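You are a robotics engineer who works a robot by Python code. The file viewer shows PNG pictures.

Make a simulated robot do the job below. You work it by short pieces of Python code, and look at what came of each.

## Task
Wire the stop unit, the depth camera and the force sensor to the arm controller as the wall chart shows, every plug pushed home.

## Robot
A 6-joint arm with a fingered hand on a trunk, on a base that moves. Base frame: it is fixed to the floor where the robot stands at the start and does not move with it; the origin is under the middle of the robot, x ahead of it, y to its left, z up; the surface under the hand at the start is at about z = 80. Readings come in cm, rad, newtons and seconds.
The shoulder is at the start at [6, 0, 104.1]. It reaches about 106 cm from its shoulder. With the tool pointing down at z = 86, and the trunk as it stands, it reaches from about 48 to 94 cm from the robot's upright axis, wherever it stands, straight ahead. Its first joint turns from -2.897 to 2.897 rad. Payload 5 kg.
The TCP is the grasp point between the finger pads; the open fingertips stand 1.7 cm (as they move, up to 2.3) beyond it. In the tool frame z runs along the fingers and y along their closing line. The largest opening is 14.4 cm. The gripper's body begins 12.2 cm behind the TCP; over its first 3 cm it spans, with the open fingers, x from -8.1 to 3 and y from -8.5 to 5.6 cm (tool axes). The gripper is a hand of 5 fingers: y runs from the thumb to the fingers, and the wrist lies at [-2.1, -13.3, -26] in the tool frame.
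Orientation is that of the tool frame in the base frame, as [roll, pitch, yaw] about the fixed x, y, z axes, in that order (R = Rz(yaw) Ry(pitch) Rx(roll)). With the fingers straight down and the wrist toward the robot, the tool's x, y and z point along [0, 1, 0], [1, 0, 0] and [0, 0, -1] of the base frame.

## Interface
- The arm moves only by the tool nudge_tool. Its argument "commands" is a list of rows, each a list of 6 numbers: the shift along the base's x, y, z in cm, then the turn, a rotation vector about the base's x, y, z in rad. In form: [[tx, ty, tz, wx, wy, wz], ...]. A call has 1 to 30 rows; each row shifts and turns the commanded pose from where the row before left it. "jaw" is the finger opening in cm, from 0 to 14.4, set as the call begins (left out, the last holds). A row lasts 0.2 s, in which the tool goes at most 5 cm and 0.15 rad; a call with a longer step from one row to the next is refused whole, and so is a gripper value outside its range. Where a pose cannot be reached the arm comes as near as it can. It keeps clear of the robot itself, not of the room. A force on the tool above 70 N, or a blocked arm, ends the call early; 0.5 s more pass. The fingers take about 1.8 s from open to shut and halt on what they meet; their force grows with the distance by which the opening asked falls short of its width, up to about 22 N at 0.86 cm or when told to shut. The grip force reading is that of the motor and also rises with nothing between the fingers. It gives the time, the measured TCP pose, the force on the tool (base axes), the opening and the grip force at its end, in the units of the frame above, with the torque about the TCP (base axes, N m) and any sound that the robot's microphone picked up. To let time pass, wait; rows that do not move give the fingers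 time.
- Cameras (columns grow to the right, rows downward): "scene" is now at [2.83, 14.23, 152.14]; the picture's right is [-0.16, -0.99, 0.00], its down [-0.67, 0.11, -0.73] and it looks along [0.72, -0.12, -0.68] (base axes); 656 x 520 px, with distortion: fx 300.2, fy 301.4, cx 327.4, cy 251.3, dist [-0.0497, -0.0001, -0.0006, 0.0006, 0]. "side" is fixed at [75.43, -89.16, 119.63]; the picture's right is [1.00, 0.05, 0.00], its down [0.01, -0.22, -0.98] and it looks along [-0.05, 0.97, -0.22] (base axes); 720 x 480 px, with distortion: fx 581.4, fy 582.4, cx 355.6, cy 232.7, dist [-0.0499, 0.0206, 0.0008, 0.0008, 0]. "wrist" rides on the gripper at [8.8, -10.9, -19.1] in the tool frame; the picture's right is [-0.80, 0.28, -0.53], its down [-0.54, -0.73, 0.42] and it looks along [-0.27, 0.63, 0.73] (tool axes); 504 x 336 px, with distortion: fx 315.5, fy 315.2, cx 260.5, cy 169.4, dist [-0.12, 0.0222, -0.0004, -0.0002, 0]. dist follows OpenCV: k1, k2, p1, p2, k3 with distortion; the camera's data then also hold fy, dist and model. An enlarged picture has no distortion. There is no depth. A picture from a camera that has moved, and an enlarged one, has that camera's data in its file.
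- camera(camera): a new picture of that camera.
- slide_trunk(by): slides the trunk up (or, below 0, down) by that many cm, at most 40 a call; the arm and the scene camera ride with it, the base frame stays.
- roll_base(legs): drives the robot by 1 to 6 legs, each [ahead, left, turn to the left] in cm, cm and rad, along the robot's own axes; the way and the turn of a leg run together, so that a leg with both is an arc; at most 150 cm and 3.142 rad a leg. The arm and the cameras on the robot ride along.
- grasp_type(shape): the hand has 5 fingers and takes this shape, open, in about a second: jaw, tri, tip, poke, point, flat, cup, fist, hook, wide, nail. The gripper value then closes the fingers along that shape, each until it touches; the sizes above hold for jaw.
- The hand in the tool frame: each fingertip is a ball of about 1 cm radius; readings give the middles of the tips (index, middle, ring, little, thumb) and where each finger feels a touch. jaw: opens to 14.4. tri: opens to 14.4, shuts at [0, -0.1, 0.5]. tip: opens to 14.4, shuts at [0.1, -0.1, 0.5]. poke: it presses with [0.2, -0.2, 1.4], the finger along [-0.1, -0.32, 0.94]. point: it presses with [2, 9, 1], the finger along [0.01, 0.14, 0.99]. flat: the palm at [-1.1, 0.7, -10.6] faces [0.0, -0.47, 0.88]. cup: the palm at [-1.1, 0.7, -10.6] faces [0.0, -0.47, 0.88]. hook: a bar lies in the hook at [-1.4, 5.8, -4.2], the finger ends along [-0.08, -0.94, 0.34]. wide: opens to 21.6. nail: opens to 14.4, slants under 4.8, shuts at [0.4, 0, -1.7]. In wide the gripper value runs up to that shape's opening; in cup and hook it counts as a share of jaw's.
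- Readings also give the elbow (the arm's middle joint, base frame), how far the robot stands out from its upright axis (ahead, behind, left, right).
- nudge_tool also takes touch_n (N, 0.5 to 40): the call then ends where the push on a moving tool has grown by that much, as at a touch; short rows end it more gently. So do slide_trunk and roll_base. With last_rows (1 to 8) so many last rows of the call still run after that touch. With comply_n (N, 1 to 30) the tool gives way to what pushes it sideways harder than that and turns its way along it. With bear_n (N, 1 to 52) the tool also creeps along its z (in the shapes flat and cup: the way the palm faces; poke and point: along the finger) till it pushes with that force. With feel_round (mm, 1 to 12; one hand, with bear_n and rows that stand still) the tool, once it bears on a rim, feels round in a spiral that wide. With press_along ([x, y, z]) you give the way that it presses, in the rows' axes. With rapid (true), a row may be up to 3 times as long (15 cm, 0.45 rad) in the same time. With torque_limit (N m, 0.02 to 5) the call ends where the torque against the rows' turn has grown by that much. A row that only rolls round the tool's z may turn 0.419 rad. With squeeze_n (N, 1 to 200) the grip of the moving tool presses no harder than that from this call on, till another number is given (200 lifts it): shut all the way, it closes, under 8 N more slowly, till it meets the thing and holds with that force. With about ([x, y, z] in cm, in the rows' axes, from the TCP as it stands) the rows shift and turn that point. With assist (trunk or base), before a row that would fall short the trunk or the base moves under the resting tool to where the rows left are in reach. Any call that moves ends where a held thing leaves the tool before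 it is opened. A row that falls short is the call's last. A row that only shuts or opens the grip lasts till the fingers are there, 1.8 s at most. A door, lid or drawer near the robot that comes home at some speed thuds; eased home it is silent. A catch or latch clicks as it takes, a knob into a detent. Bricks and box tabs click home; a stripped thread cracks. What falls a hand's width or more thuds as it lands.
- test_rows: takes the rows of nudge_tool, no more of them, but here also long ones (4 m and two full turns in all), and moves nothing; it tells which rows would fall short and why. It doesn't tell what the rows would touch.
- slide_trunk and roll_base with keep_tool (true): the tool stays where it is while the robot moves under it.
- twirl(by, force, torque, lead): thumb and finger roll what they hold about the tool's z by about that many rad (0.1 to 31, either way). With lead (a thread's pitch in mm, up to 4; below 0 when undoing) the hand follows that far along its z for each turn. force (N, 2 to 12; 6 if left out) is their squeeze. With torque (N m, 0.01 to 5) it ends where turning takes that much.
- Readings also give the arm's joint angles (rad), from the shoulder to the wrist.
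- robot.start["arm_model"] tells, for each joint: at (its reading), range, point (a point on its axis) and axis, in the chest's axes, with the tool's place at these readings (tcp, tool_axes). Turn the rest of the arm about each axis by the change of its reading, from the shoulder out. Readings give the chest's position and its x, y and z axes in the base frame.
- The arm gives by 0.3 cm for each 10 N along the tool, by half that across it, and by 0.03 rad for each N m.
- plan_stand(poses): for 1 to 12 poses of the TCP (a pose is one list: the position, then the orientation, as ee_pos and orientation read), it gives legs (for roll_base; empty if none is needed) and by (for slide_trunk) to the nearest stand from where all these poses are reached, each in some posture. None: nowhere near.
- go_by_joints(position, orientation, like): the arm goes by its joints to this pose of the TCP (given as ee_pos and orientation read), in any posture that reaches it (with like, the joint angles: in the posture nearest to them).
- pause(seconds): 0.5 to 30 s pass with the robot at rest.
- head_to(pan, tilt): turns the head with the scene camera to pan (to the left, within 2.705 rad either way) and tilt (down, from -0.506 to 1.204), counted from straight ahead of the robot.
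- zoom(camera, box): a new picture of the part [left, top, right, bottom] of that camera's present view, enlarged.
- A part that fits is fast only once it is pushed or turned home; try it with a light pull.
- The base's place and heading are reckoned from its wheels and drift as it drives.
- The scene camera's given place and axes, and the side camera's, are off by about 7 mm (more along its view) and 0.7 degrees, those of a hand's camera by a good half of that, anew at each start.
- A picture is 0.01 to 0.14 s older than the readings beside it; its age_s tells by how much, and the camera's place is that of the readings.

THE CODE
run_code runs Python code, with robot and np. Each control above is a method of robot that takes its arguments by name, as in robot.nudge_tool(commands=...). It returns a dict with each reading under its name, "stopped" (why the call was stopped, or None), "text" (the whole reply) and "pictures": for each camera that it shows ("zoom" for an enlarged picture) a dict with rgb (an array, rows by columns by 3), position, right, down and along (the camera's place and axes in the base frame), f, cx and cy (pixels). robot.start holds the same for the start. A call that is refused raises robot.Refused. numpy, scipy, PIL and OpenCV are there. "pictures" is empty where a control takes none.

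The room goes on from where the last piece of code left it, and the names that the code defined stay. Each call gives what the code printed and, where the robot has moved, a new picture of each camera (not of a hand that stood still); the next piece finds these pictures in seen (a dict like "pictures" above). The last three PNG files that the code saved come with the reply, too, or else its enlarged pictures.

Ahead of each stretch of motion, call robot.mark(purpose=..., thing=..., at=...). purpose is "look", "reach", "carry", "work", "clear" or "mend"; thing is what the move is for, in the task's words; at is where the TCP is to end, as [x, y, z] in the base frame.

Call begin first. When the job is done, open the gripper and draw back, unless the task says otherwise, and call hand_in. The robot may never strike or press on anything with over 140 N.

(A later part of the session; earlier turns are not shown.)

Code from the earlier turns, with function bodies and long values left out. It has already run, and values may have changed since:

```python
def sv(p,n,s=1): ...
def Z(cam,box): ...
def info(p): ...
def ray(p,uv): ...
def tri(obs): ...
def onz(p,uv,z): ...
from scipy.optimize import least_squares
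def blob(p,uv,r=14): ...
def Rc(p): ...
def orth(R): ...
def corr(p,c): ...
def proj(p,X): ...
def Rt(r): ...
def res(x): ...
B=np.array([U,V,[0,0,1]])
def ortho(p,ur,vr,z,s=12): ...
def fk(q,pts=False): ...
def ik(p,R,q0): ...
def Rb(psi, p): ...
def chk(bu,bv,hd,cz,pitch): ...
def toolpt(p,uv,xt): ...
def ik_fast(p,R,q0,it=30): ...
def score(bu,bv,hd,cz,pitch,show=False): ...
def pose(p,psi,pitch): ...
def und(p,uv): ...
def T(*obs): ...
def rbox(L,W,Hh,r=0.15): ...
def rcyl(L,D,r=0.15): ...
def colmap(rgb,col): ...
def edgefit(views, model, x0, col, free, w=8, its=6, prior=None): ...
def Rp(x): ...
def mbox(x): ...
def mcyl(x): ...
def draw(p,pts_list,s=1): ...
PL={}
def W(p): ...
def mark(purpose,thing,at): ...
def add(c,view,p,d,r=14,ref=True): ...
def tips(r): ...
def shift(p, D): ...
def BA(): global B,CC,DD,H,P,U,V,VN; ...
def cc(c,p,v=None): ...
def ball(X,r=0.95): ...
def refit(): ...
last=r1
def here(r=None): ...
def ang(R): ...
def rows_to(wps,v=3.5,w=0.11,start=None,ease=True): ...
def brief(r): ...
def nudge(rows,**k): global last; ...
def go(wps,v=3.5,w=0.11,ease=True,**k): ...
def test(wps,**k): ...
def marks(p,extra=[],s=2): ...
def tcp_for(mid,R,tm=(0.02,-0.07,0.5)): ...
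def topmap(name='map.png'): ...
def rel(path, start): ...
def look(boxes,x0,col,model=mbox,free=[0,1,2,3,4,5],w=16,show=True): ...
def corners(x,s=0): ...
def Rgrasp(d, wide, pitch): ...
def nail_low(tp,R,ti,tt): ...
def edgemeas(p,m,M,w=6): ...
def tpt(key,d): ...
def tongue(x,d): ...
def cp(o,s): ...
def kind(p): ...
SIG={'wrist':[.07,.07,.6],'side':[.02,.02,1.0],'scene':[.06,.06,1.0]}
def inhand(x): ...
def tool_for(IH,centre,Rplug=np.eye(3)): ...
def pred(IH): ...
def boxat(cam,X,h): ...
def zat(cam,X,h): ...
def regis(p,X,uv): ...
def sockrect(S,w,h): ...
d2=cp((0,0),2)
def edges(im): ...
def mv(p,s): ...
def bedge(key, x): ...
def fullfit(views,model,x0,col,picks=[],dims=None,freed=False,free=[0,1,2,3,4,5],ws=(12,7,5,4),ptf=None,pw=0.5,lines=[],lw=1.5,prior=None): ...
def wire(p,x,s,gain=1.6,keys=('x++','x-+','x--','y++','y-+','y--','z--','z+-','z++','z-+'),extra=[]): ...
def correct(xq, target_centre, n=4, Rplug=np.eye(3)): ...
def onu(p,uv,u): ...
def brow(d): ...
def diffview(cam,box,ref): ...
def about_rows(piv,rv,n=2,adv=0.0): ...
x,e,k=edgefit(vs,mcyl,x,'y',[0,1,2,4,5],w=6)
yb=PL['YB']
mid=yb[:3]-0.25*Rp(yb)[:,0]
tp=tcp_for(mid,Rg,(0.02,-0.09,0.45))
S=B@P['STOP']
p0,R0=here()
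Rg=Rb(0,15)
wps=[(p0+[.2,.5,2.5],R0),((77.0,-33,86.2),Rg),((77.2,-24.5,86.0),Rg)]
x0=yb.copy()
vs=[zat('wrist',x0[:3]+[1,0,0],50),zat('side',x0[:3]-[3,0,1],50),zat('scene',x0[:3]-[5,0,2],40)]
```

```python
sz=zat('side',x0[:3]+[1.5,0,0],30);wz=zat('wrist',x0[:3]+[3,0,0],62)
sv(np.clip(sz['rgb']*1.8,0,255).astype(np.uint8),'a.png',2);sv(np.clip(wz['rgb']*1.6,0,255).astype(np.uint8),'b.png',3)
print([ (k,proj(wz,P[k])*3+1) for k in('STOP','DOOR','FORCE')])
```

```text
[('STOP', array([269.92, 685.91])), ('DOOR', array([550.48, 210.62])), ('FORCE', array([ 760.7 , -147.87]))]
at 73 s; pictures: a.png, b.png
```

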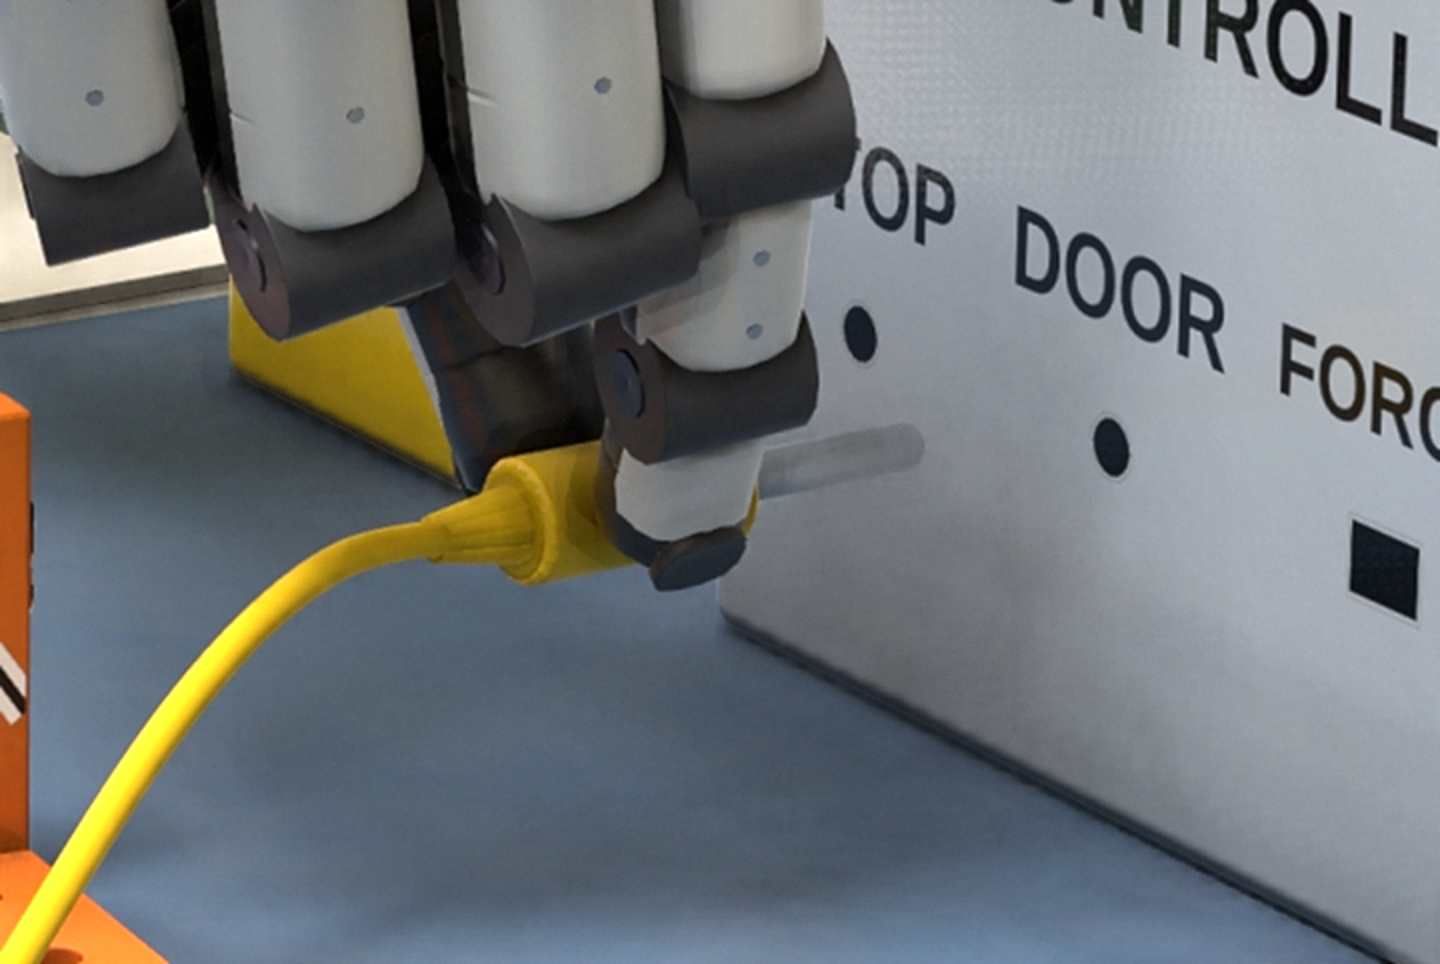

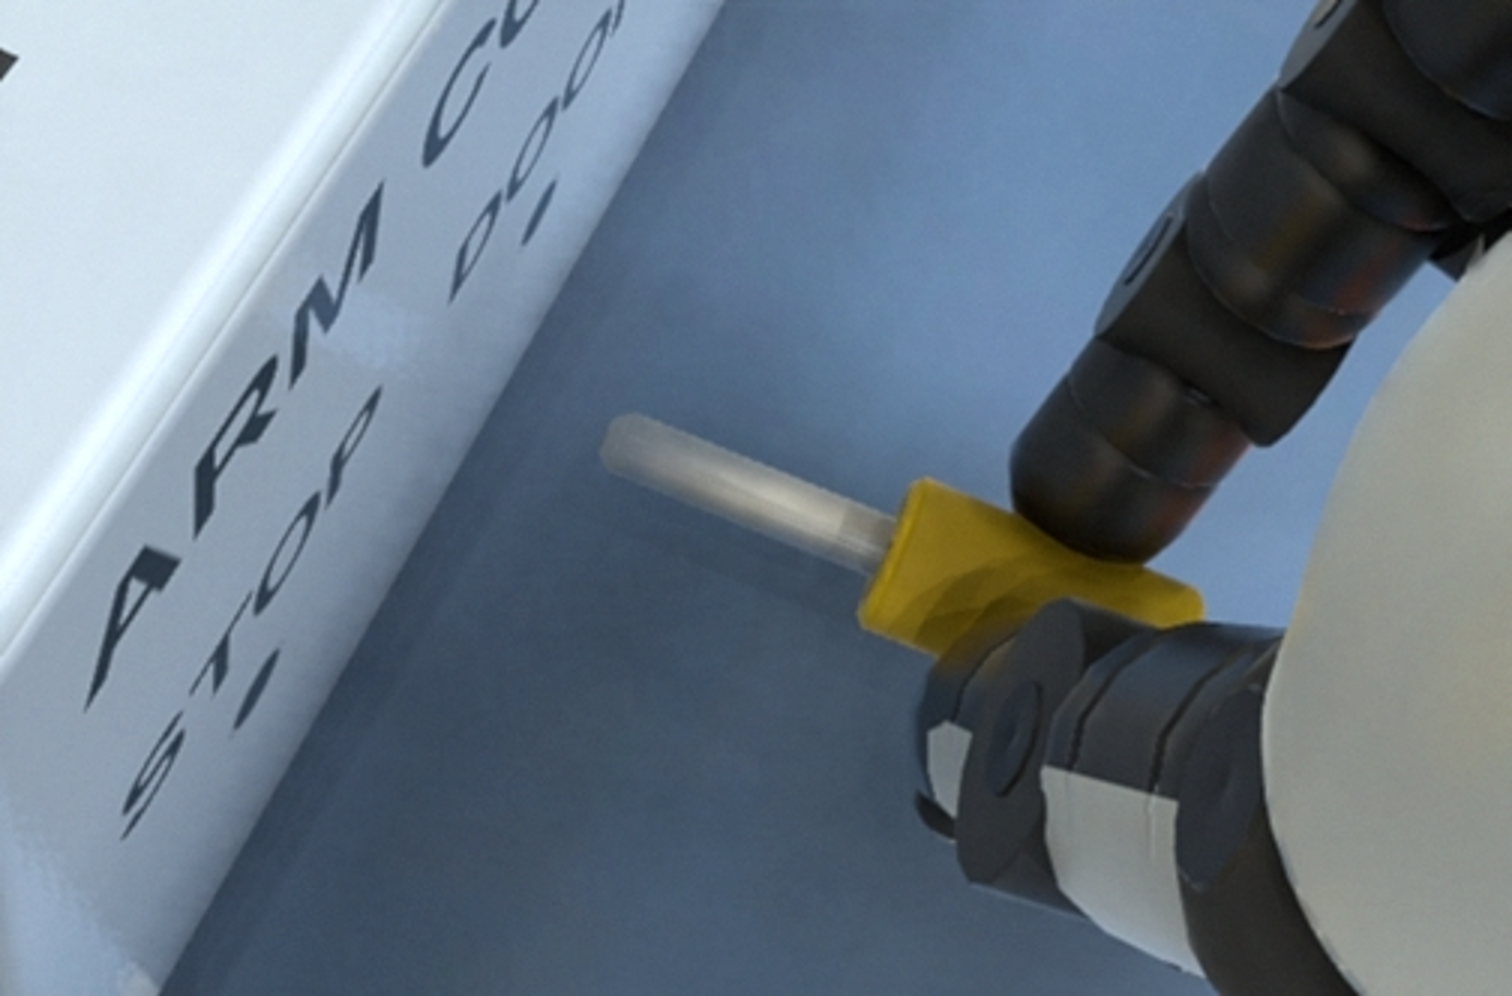

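```python
d3=cp((0,0),3)
def regis2(p,obs):
    s=least_squares(lambda s:np.concatenate([proj(mv(p,[s[0],s[1],0]),X)-uv for X,uv in obs]),[0,0]);print('view shift',s.x,'res',s.fun);return mv(p,[s.x[0],s.x[1],0])
def pinfit(views,x0,axpts,tips_,ws=(14,7,4)):
    # axpts: (view, pixel) on the axis; tips_: (view, pixel, distance from the body's middle)
    def pr(x):
        d=Rp(x)[:,0];e=[]
        for vi,uv in axpts:
            a,b=proj(views[vi],np.array([x[:3]-3*d,x[:3]+5*d])@B);n=np.array([b[1]-a[1],a[0]-b[0]]);n/=np.linalg.norm(n);e.append(3*(uv-a)@n)
        for vi,uv,s in tips_: e+=list(1.5*(proj(views[vi],(x[:3]+s*d)@B)-uv))
        return e
    x,vv,_=fullfit(views,mcyl,x0,'y',free=[0,1,2,4,5],ws=ws,prior=pr);print(' pick res',np.array(pr(x)));return x,vv
def pin(x): return (np.array([[s,.28*np.cos(a),.28*np.sin(a)] for s in(1.6,4.35) for a in np.arange(16)*np.pi/8]+[[4.52,0,0]])@Rp(x).T+x[:3])@B
SIG['wrist']=[.015,.015,.5]
vw=regis2(wz,[(P['STOP'],d3(256,690)),(P['DOOR'],d3(539,213))])
x0[3:6]=0
xy,vv=pinfit([vw,sz],x0,[(0,d3(623,442)),(0,d3(884,546)),(1,d2(905,447)),(1,d2(762,474)),(1,d2(432,537))],[(0,d3(606,434),4.5),(1,d2(912,445),4.5)])
print('tip',xy[:3]+4.5*Rp(xy)[:,0]);IH=inhand(xy)
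sv(draw(vv[0],[mcyl(xy),pin(xy)],2),'a.png');sv(draw(vv[1],[mcyl(xy),pin(xy),P['STOP'][None],P['DOOR'][None]],1.5),'b.png')
```

```text
view shift [ 0.11 -0.03] res [ 0.03 -0.11 -0.04  0.13]
fit [ 77.7  -24.68  84.82   0.     0.04   1.97   3.25   1.62] sd [0.02 0.02 0.01 0.15 0.32] 
 shift [-0.04 -0.03 -0.57  0.    0.02 -0.76] n [50, 38] med 0.31 
 pick res [ 0.68 -0.76 -0.28  0.07 -0.13  4.98  2.21  0.17  0.33]
tip [ 82.2  -24.52  84.82]
in tool [ 0.15 -0.05  1.12] [-179.47  -14.81   -1.74]
at 73 s; pictures: a.png, b.png
```

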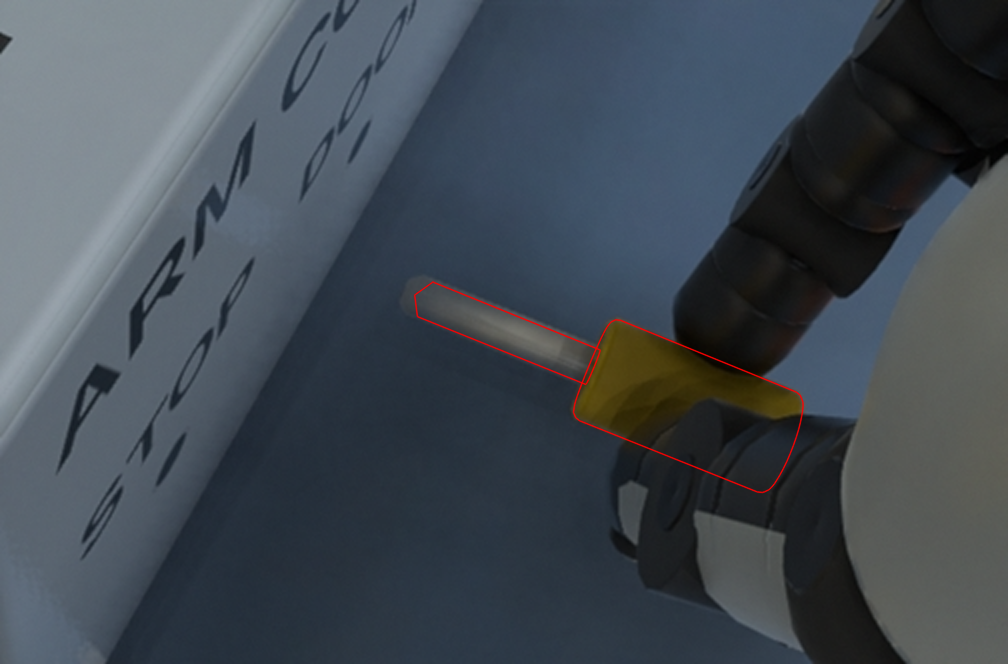

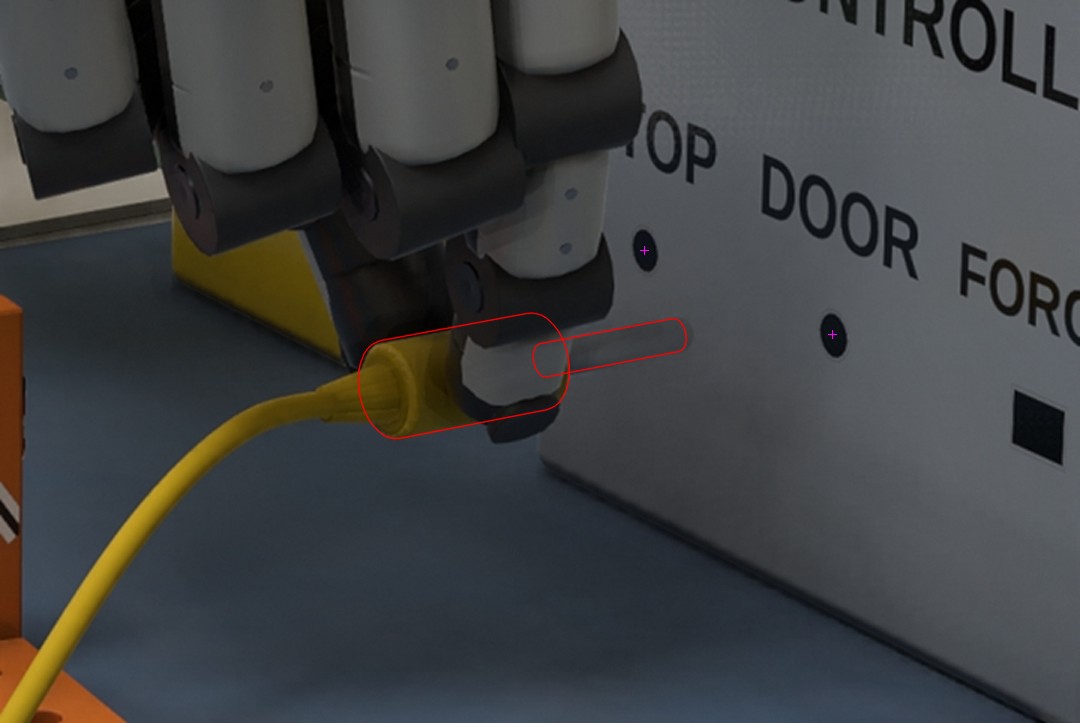

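```python
r=nudge(correct(xy,S-[4.65+.7,0,0]))
xp=np.r_[pred(IH),3.25,1.62];print(xp)
sz=zat('side',xp[:3]+[1.5,0,0],30);wz=zat('wrist',xp[:3]+[3,0,0],50)
sv(np.clip(sz['rgb']*1.8,0,255).astype(np.uint8),'a.png',2);sv(np.clip(wz['rgb']*1.6,0,255).astype(np.uint8),'b.png',3)
print([ (k,proj(wz,P[k])*3+1) for k in('STOP','DOOR')])
sv(zat('side',(65,-27,82),45),'c.png')
```

```text
t 73.9 stop None | p [ 78.16 -20.76  86.09] ang [-1.79 14.61  0.14] F [-0.5  -0.99 -0.6 ] w 0.87 gf 17.9
   tips [0.19, 1.3, 0.5] [-0.02, -1.47, 0.41] q [-0.255, 0.548, 0.0, 1.276, -1.19, 1.616, 1.634]
   > touch: [[0.12, 0.63, 0.75], -, -, -, [-0.01, -0.8, 0.78]]
   > joints allow a turn about the tool's z of: [0.873, -1.396]
[ 78.59 -20.73  85.04  -0.05   0.21  -0.11   3.25   1.62]
[('STOP', array([501.85, 358.33])), ('DOOR', array([ 756.22, -141.99]))]
at 74 s; pictures: scene, wrist, side, a.png, b.png, c.png
```

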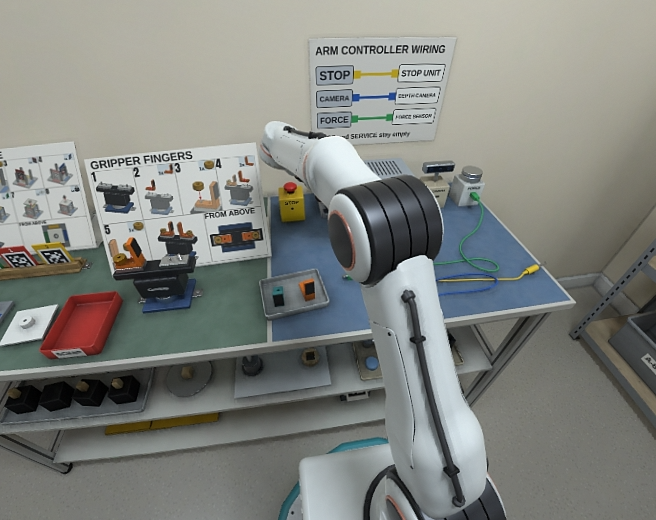

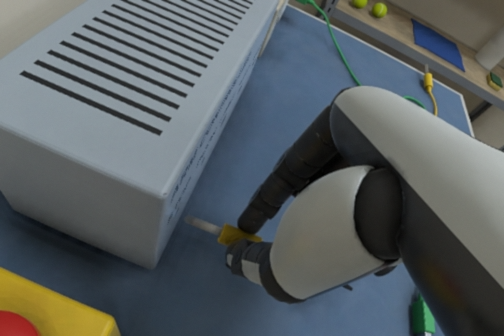

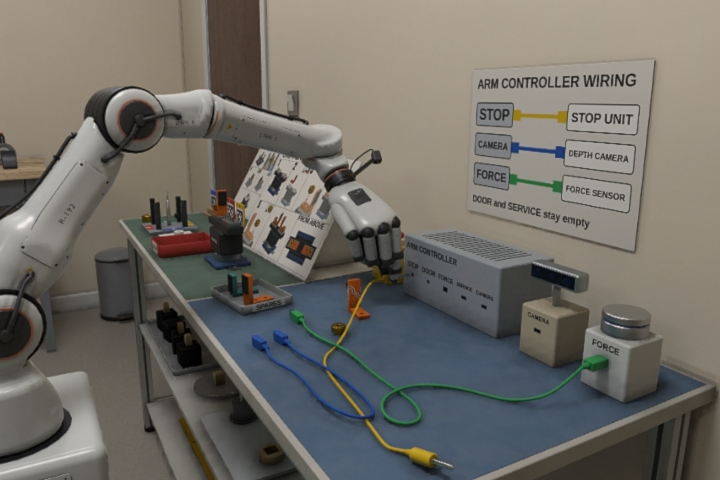

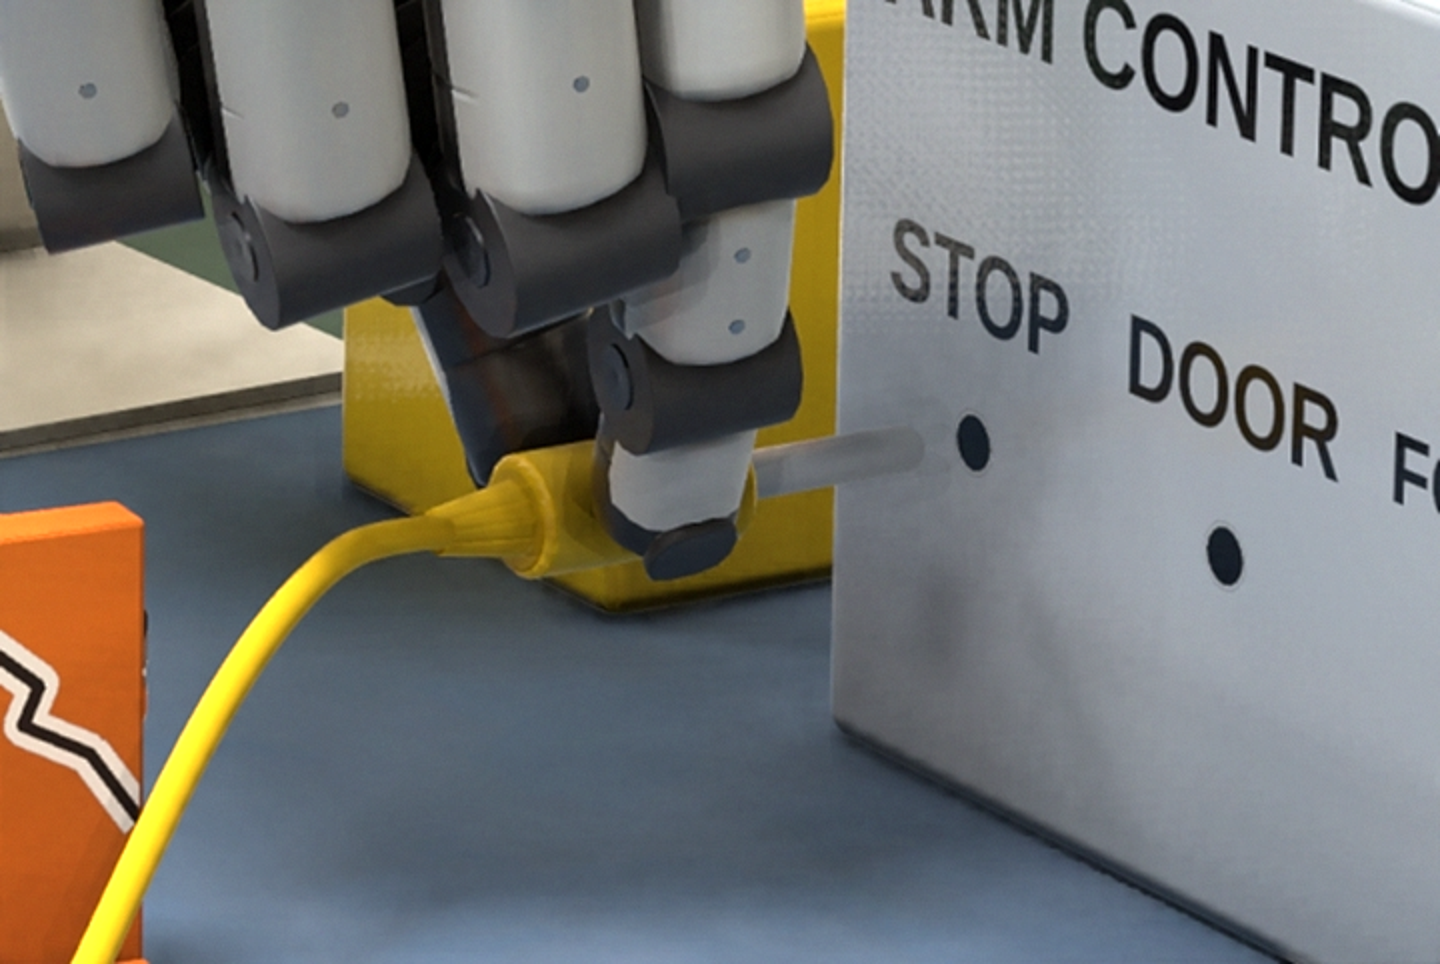

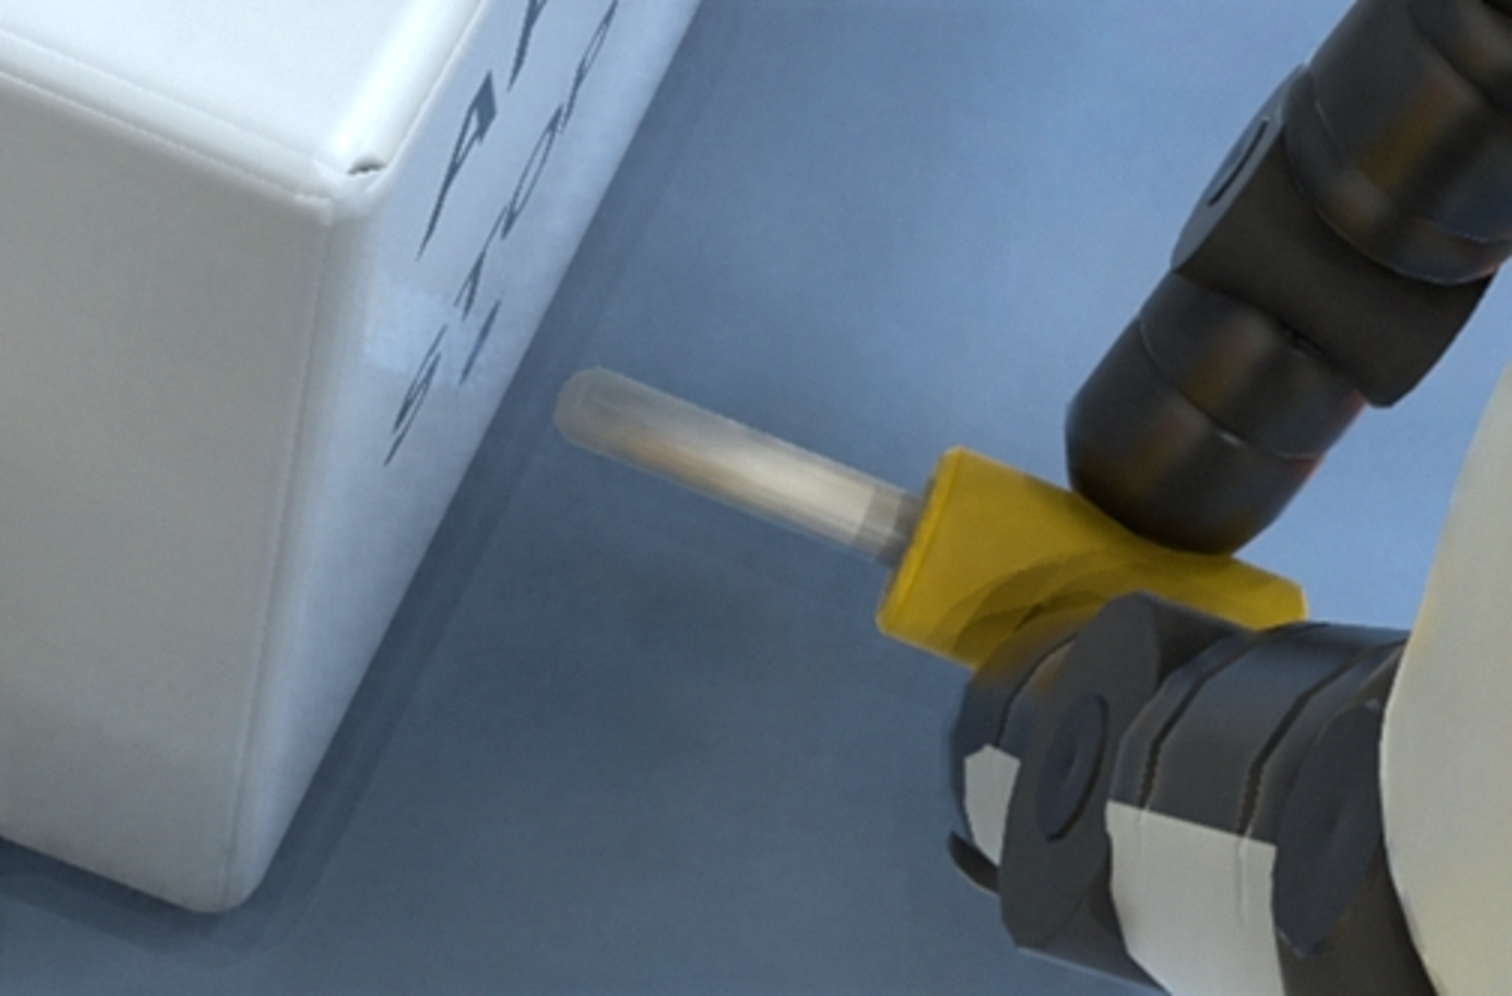

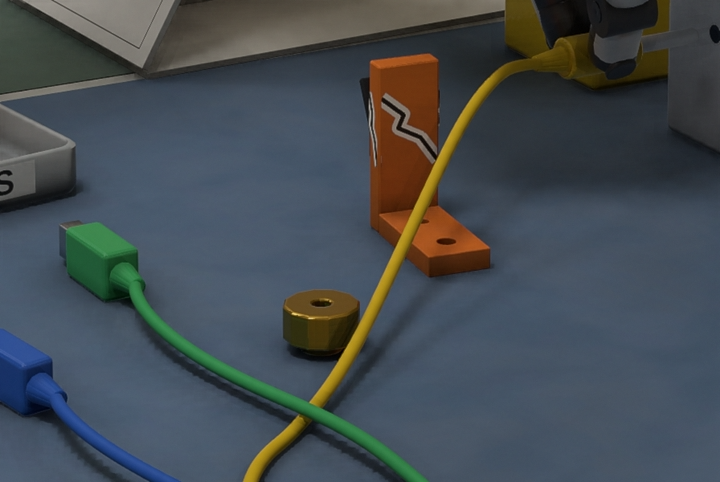

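```python
vw=regis2(wz,[(P['STOP'],d3(480,344))])
xy,vv=pinfit([vw,sz],xp,[(0,d3(582,403)),(0,d3(906,533)),(1,d2(905,449)),(1,d2(760,473)),(1,d2(437,531))],[(0,d3(562,395),4.62),(1,d2(915,447),4.62)],ws=(8,5))
print('tip-socket',xy[:3]+4.62*Rp(xy)[:,0]-S);IH=inhand(xy)
print('side socket px',proj(sz,P['STOP'])*2+.5)
```

```text
view shift [0.17 0.12] res [-0. -0.]
fit [ 78.54 -20.74  85.05  -0.05  -0.16   0.56   3.25   1.62] sd [0.02 0.01 0.01 0.12 0.18] 
 shift [-0.01 -0.   -0.73 -0.    0.02 -1.37] n [66, 9] med 0.45 
 pick res [ 0.07 -0.09 -0.42  1.65 -0.44  1.68  0.62  1.88 -0.35]
tip-socket [-0.78  0.14  0.01]
in tool [ 0.11 -0.04  1.1 ] [-179.29  -14.43   -2.43]
side socket px [973.86 442.  ]
at 74 s; pictures: none, as the robot has not moved
```

```python
mark('work','yellow plug into the controller STOP socket',S-[2.05,0,-1.05])
pA=here()[0]
rows=[brow((.2,-.08,0)),brow((.2,-.05,0))]+[brow((.14,0,0))]*6+[brow((.2,0,0))]*14
r=nudge(rows,touch_n=5)
print('moved',here()[0]-pA)
sz=zat('side',S-[2,0,0],30);wz=zat('wrist',S-[1.5,0,0],50)
```

```text
t 78.0 stop stopped in row 17: the force on the tool changed by as much as was asked; the commanded pose now lies on the row's line, as far along as the tool got | p [ 80.67 -20.83  86.14] ang [-2.17 15.01  0.25] F [-1.08 -0.03  0.3 ] w 0.83 gf 17.8
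   tips [0.19, 1.3, 0.5] [0.13, -1.45, 0.39] q [-0.244, 0.627, 0.0, 1.155, -1.203, 1.649, 1.595]
   > touch: [[0.09, 0.68, 0.78], -, -, -, [-0.02, -0.72, 0.81]]
   > joints allow a turn about the tool's z of: [0.524, -1.396]
   > stopped in row 17: the force on the tool changed by as much as was asked; the commanded pose now lies on the row's line, as far along as the tool got
moved [ 2.5  -0.07  0.05]
at 78 s; pictures: scene, wrist, side, 197_zoom.png, 199_zoom.png
```

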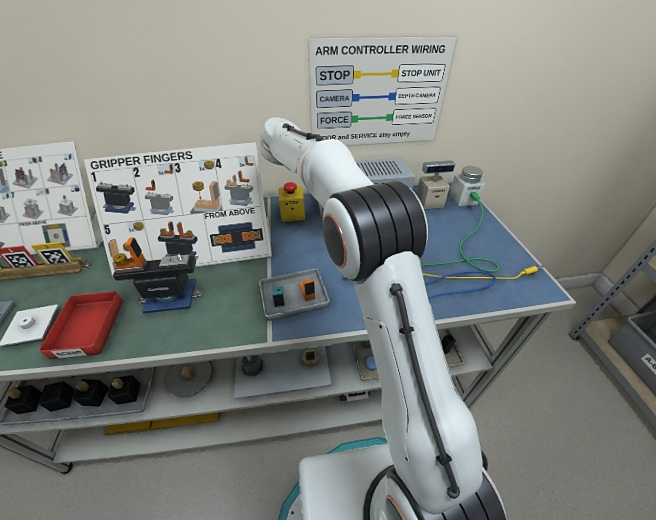

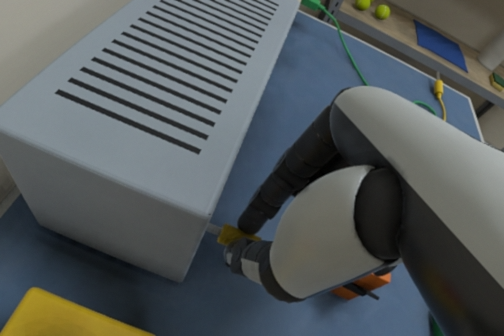

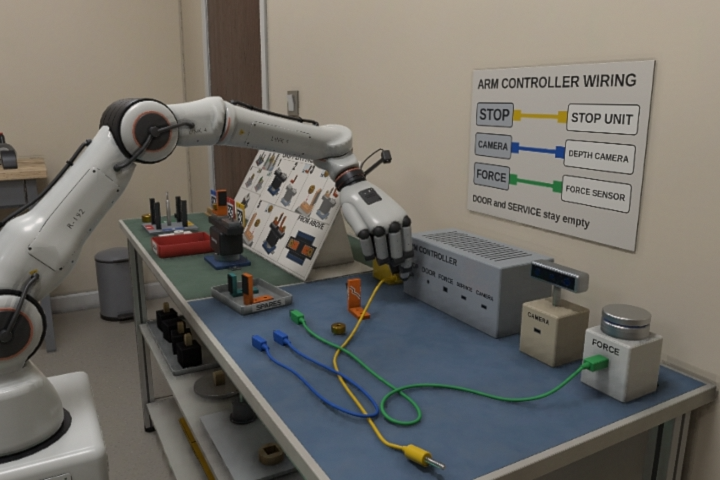

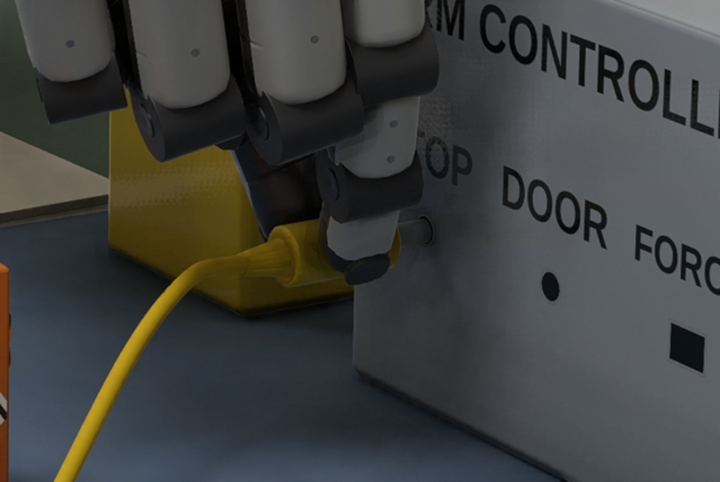

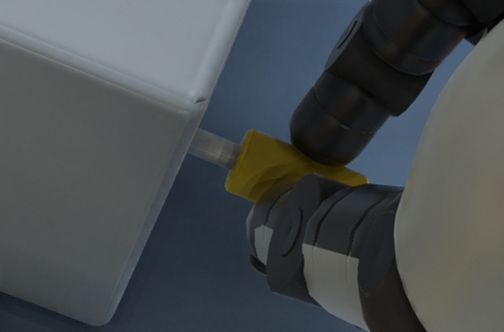

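```python
pB=here()[0]
r=nudge([brow((.14,0,0))]*15,touch_n=16)
print('moved',here()[0]-pB)
sz=zat('side',S-[2,0,0],30);wz=zat('wrist',S-[1.5,0,0],50)
```

```text
t 81.5 stop None | p [ 82.72 -21.01  86.44] ang [-2.17 15.07  0.25] F [-4.19  0.84  7.  ] w 0.83 gf 4.8
   tips [0.21, 0.99, 0.56] [-0.1, -1.15, 0.32] q [-0.236, 0.695, 0.0, 1.035, -1.216, 1.693, 1.538]
   > touch: [[-0.01, 0.48, 0.98], -, -, -, [-0.12, -0.54, 1.05]]
   > joints allow a turn about the tool's z of: [0.349, -1.396]
moved [ 2.05 -0.18  0.3 ]
at 81 s; pictures: scene, wrist, side, 203_zoom.png, 205_zoom.png
```

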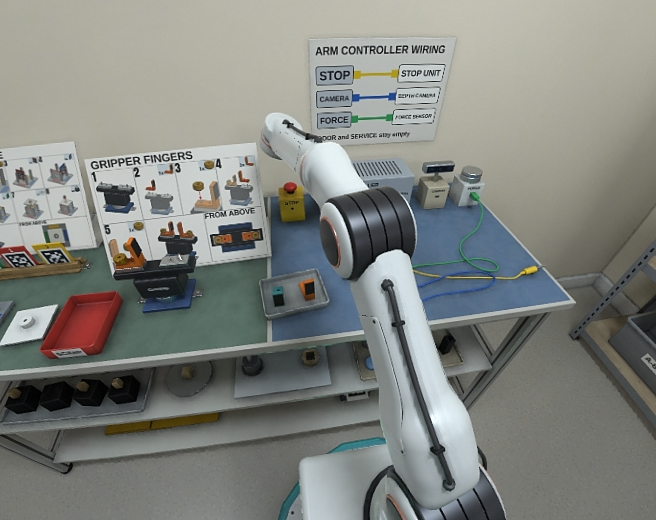

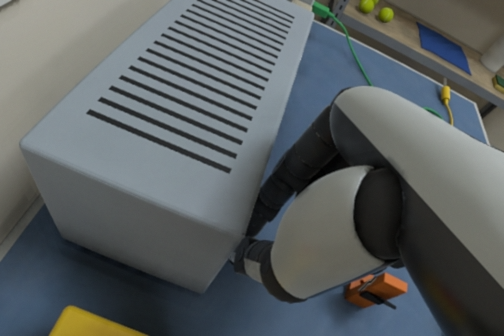

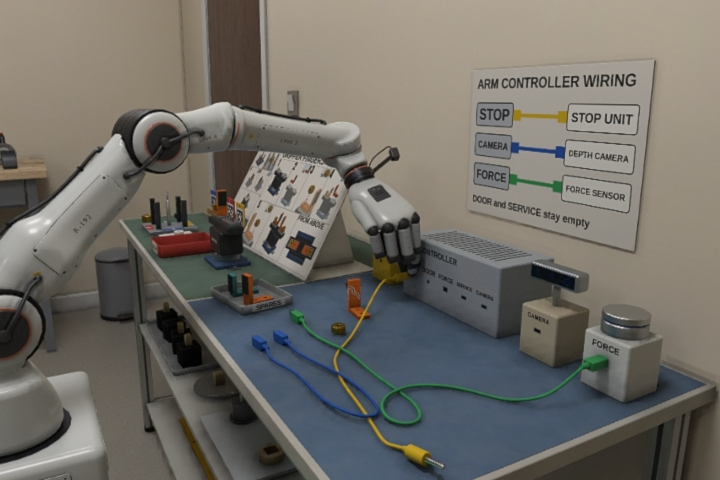

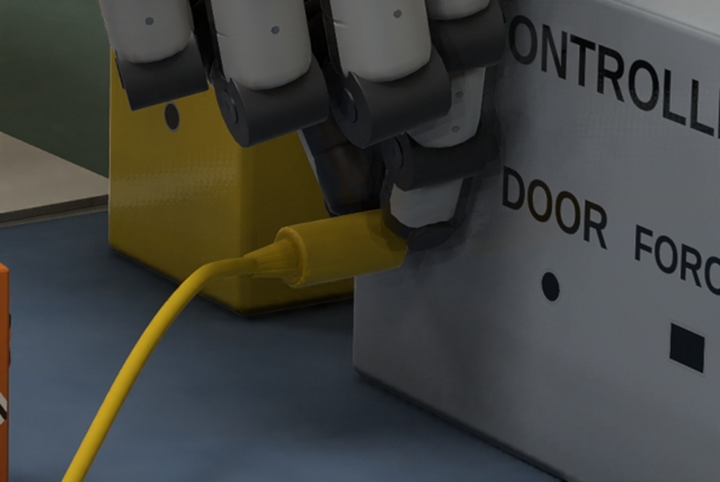

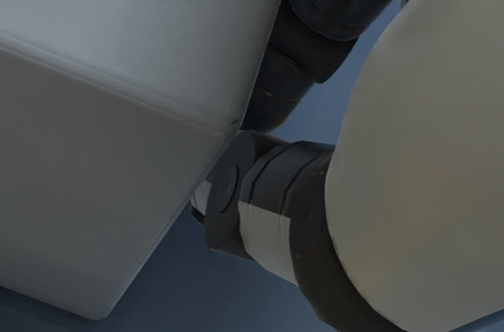

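```python
mark('mend','yellow plug in the controller STOP socket (grip anew)',S-[3.2,0,-.5])
r=nudge([[0,0,0,0,0,0]],jaw=2.8)
sz=zat('side',S-[2,0,0],30)
x0=xy.copy();x0[:3]=S-[2.75,0,0];x0[3:6]=0
def pr(x):
    d=Rp(x)[:,0];m=x[:3]+d*(S[0]-x[0])/d[0];return [(m[1]-S[1])/.02,(m[2]-S[2])/.02,x[5]/1.5]
xs,vv,_=fullfit([sz],mcyl,x0,'y',free=[0,1,2,4,5],ws=(14,7,4),prior=pr)
sv(draw(vv[0],[mcyl(xs),pin(xs)],1.5),'a.png');print('gap',S[0]-xs[0]-1.62)
```

```text
t 83.8 stop None | p [ 82.66 -21.01  86.58] ang [-2.17 15.01  0.25] F [-0.29  0.3   0.1 ] w 2.82 gf 0.0
   tips [0.05, 2.4, 0.61] [0.02, -2.49, 0.36] q [-0.236, 0.693, 0.0, 1.035, -1.218, 1.696, 1.534]
   > mean force: [-0.03, -0.01, 0.54]
   > joints allow a turn about the tool's z of: [0.349, -1.396]
fit [ 81.32 -20.82  84.99   0.    -1.16  -0.35   3.25   1.62] sd [0.06 0.08 0.05 1.23 1.61] 
 shift [-0.   -0.01 -1.22] n [34] med 0.24 
gap 1.0095282373294525
at 84 s; pictures: scene, wrist, side, a.png
```

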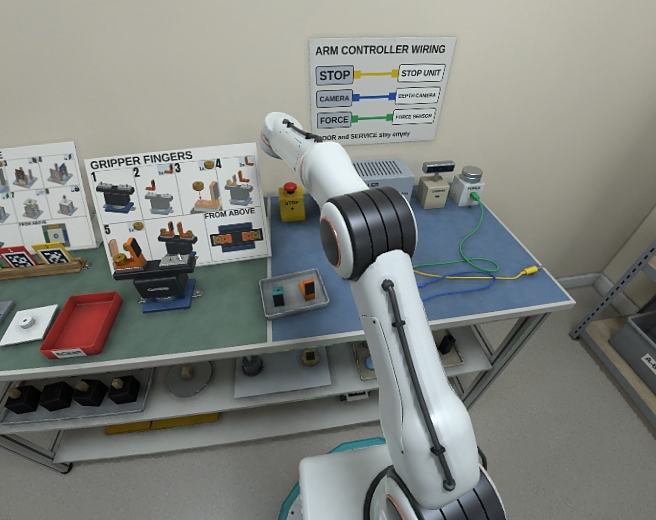

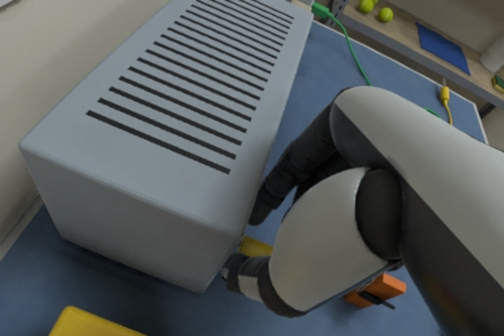

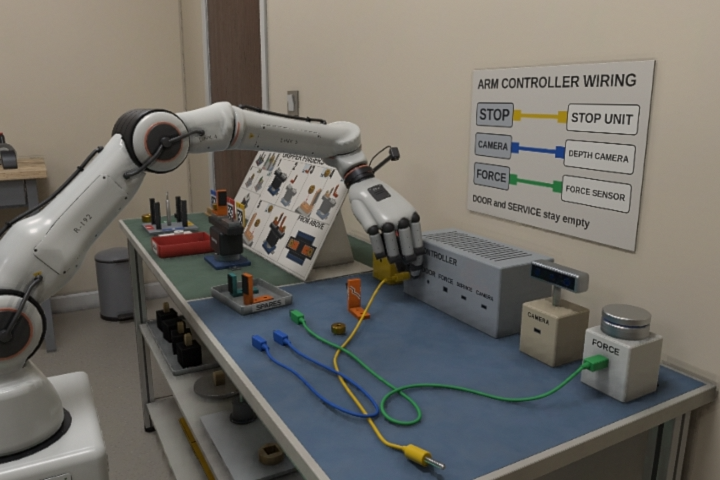

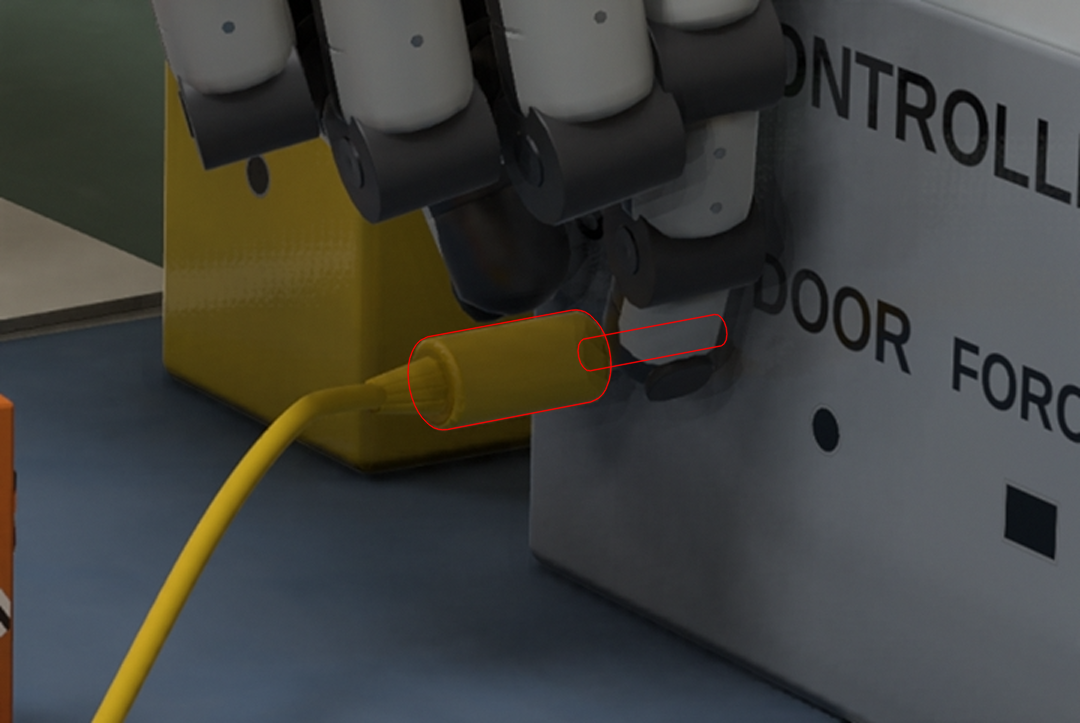

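```python
Rg=Rb(-0.5,15);tp=tcp_for(xs[:3]-[0.5,0,0],Rg,(0.05,-0.08,0.50));print(tp)
p0,_=here()
r=go([(p0+[-1.0,0.1,-0.2],Rg),(tp,Rg)],v=0.8)
sz=zat('side',S-[2,0,0],30);wz=zat('wrist',S-[2.5,0,0],50)
print(tips(last)[[0,4]]@B.T)
sv(marks(sz,[mcyl(xs)],1.5),'a.png');sv(marks(wz,[mcyl(xs)],2),'b.png')
```

```text
[ 80.64 -20.9   85.46]
t 85.5 stop None | p [ 80.84 -20.86  85.04] ang [-0.48 15.07 -0.03] F [-0.07 -0.31 -0.2 ] w 2.88 gf 0.1
   tips [0.09, 2.4, 0.51] [0.02, -2.49, 0.36] q [-0.243, 0.618, 0.0, 1.192, -1.182, 1.593, 1.613]
   > joints allow a turn about the tool's z of: [0.698, -1.396]
[[ 81.04 -23.26  84.57]
 [ 80.97 -18.37  84.7 ]]
at 86 s; pictures: scene, wrist, side, a.png, b.png
```

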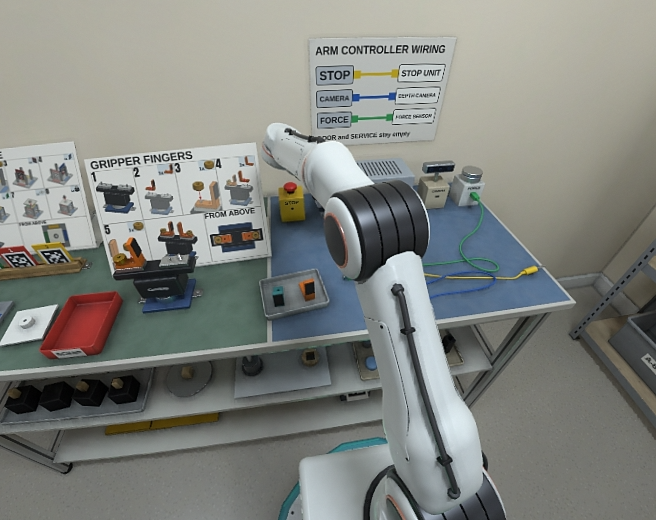

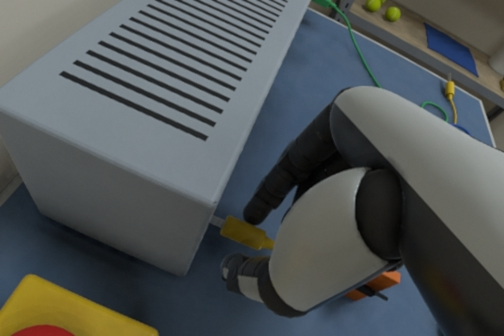

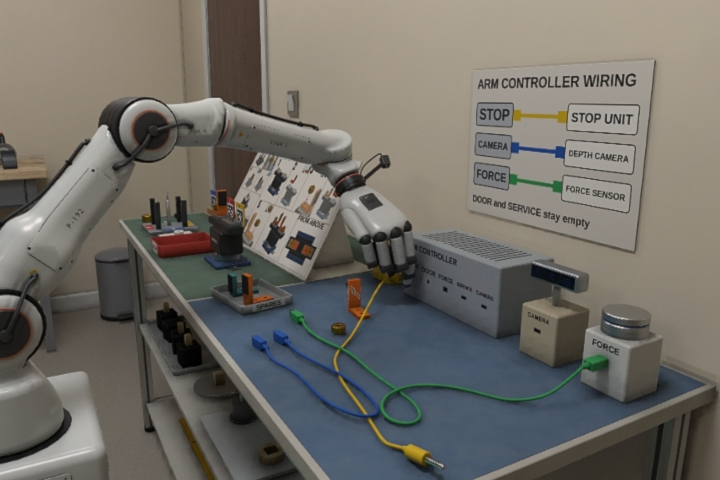

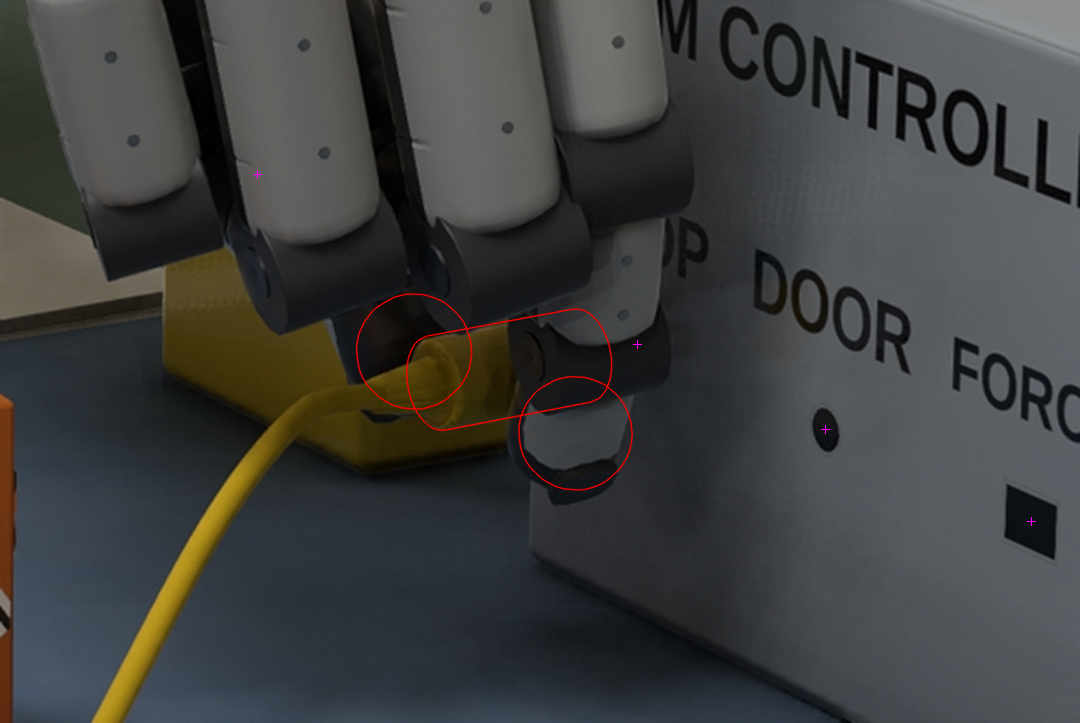

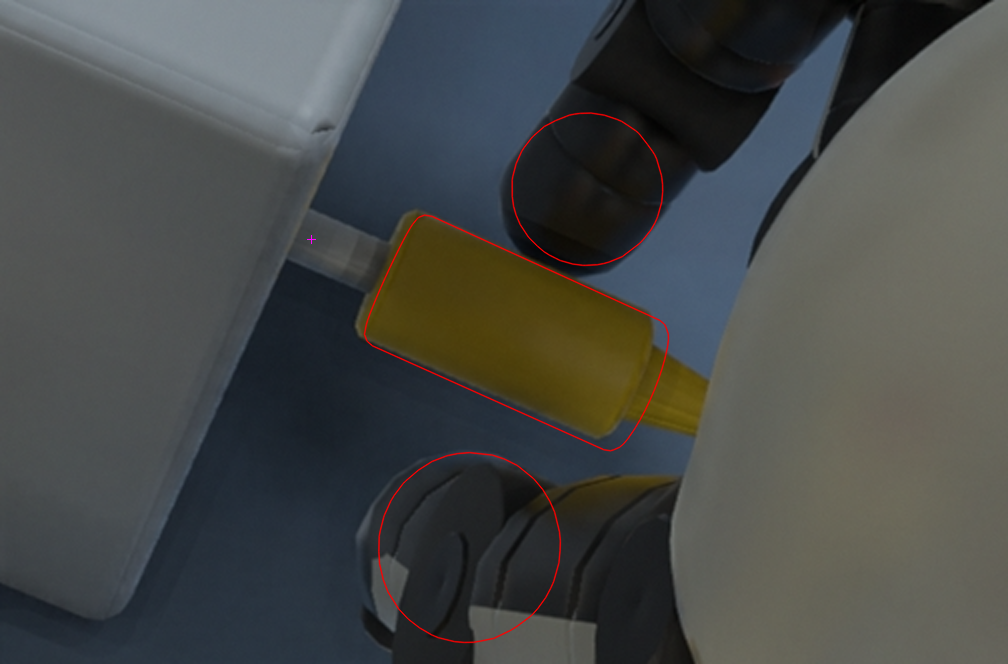

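```python
r=nudge([brow((-.1,0,.18)),brow((-.08,0,.15))])
r=nudge([[0,0,0,0,0,0]],jaw=0,squeeze_n=200)
print(tips(last)[[0,4]]@B.T)
sz=zat('side',S-[2,0,0],30);wz=zat('wrist',S-[2.5,0,0],50)
```

```text
t 86.2 stop None | p [ 80.54 -20.82  85.34] ang [-0.34 14.95  0.09] F [-1.18 -0.56  1.  ] w 2.88 gf 0.1
   tips [0.09, 2.4, 0.51] [0.02, -2.49, 0.36] q [-0.243, 0.609, 0.0, 1.201, -1.183, 1.593, 1.613]
   > joints allow a turn about the tool's z of: [0.698, -1.396]
t 87.7 stop None | p [ 80.48 -20.95  85.17] ang [-0.51 14.9  -0.14] F [-1.11 -0.84 -0.7 ] w 1.32 gf 21.8
   tips [0.34, 1.48, 0.6] [0.1, -1.56, 0.36] q [-0.243, 0.609, 0.0, 1.203, -1.183, 1.597, 1.613]
   > mean force: [-0.26, -0.83, -0.04]
   > touch: [[0.29, 0.93, 0.33], -, -, -, [0.09, -0.74, 0.29]]
   > joints allow a turn about the tool's z of: [0.698, -1.396]
[[ 80.95 -22.43  84.67]
 [ 80.69 -19.39  84.85]]
at 88 s; pictures: scene, wrist, side, 220_zoom.png, 222_zoom.png
```

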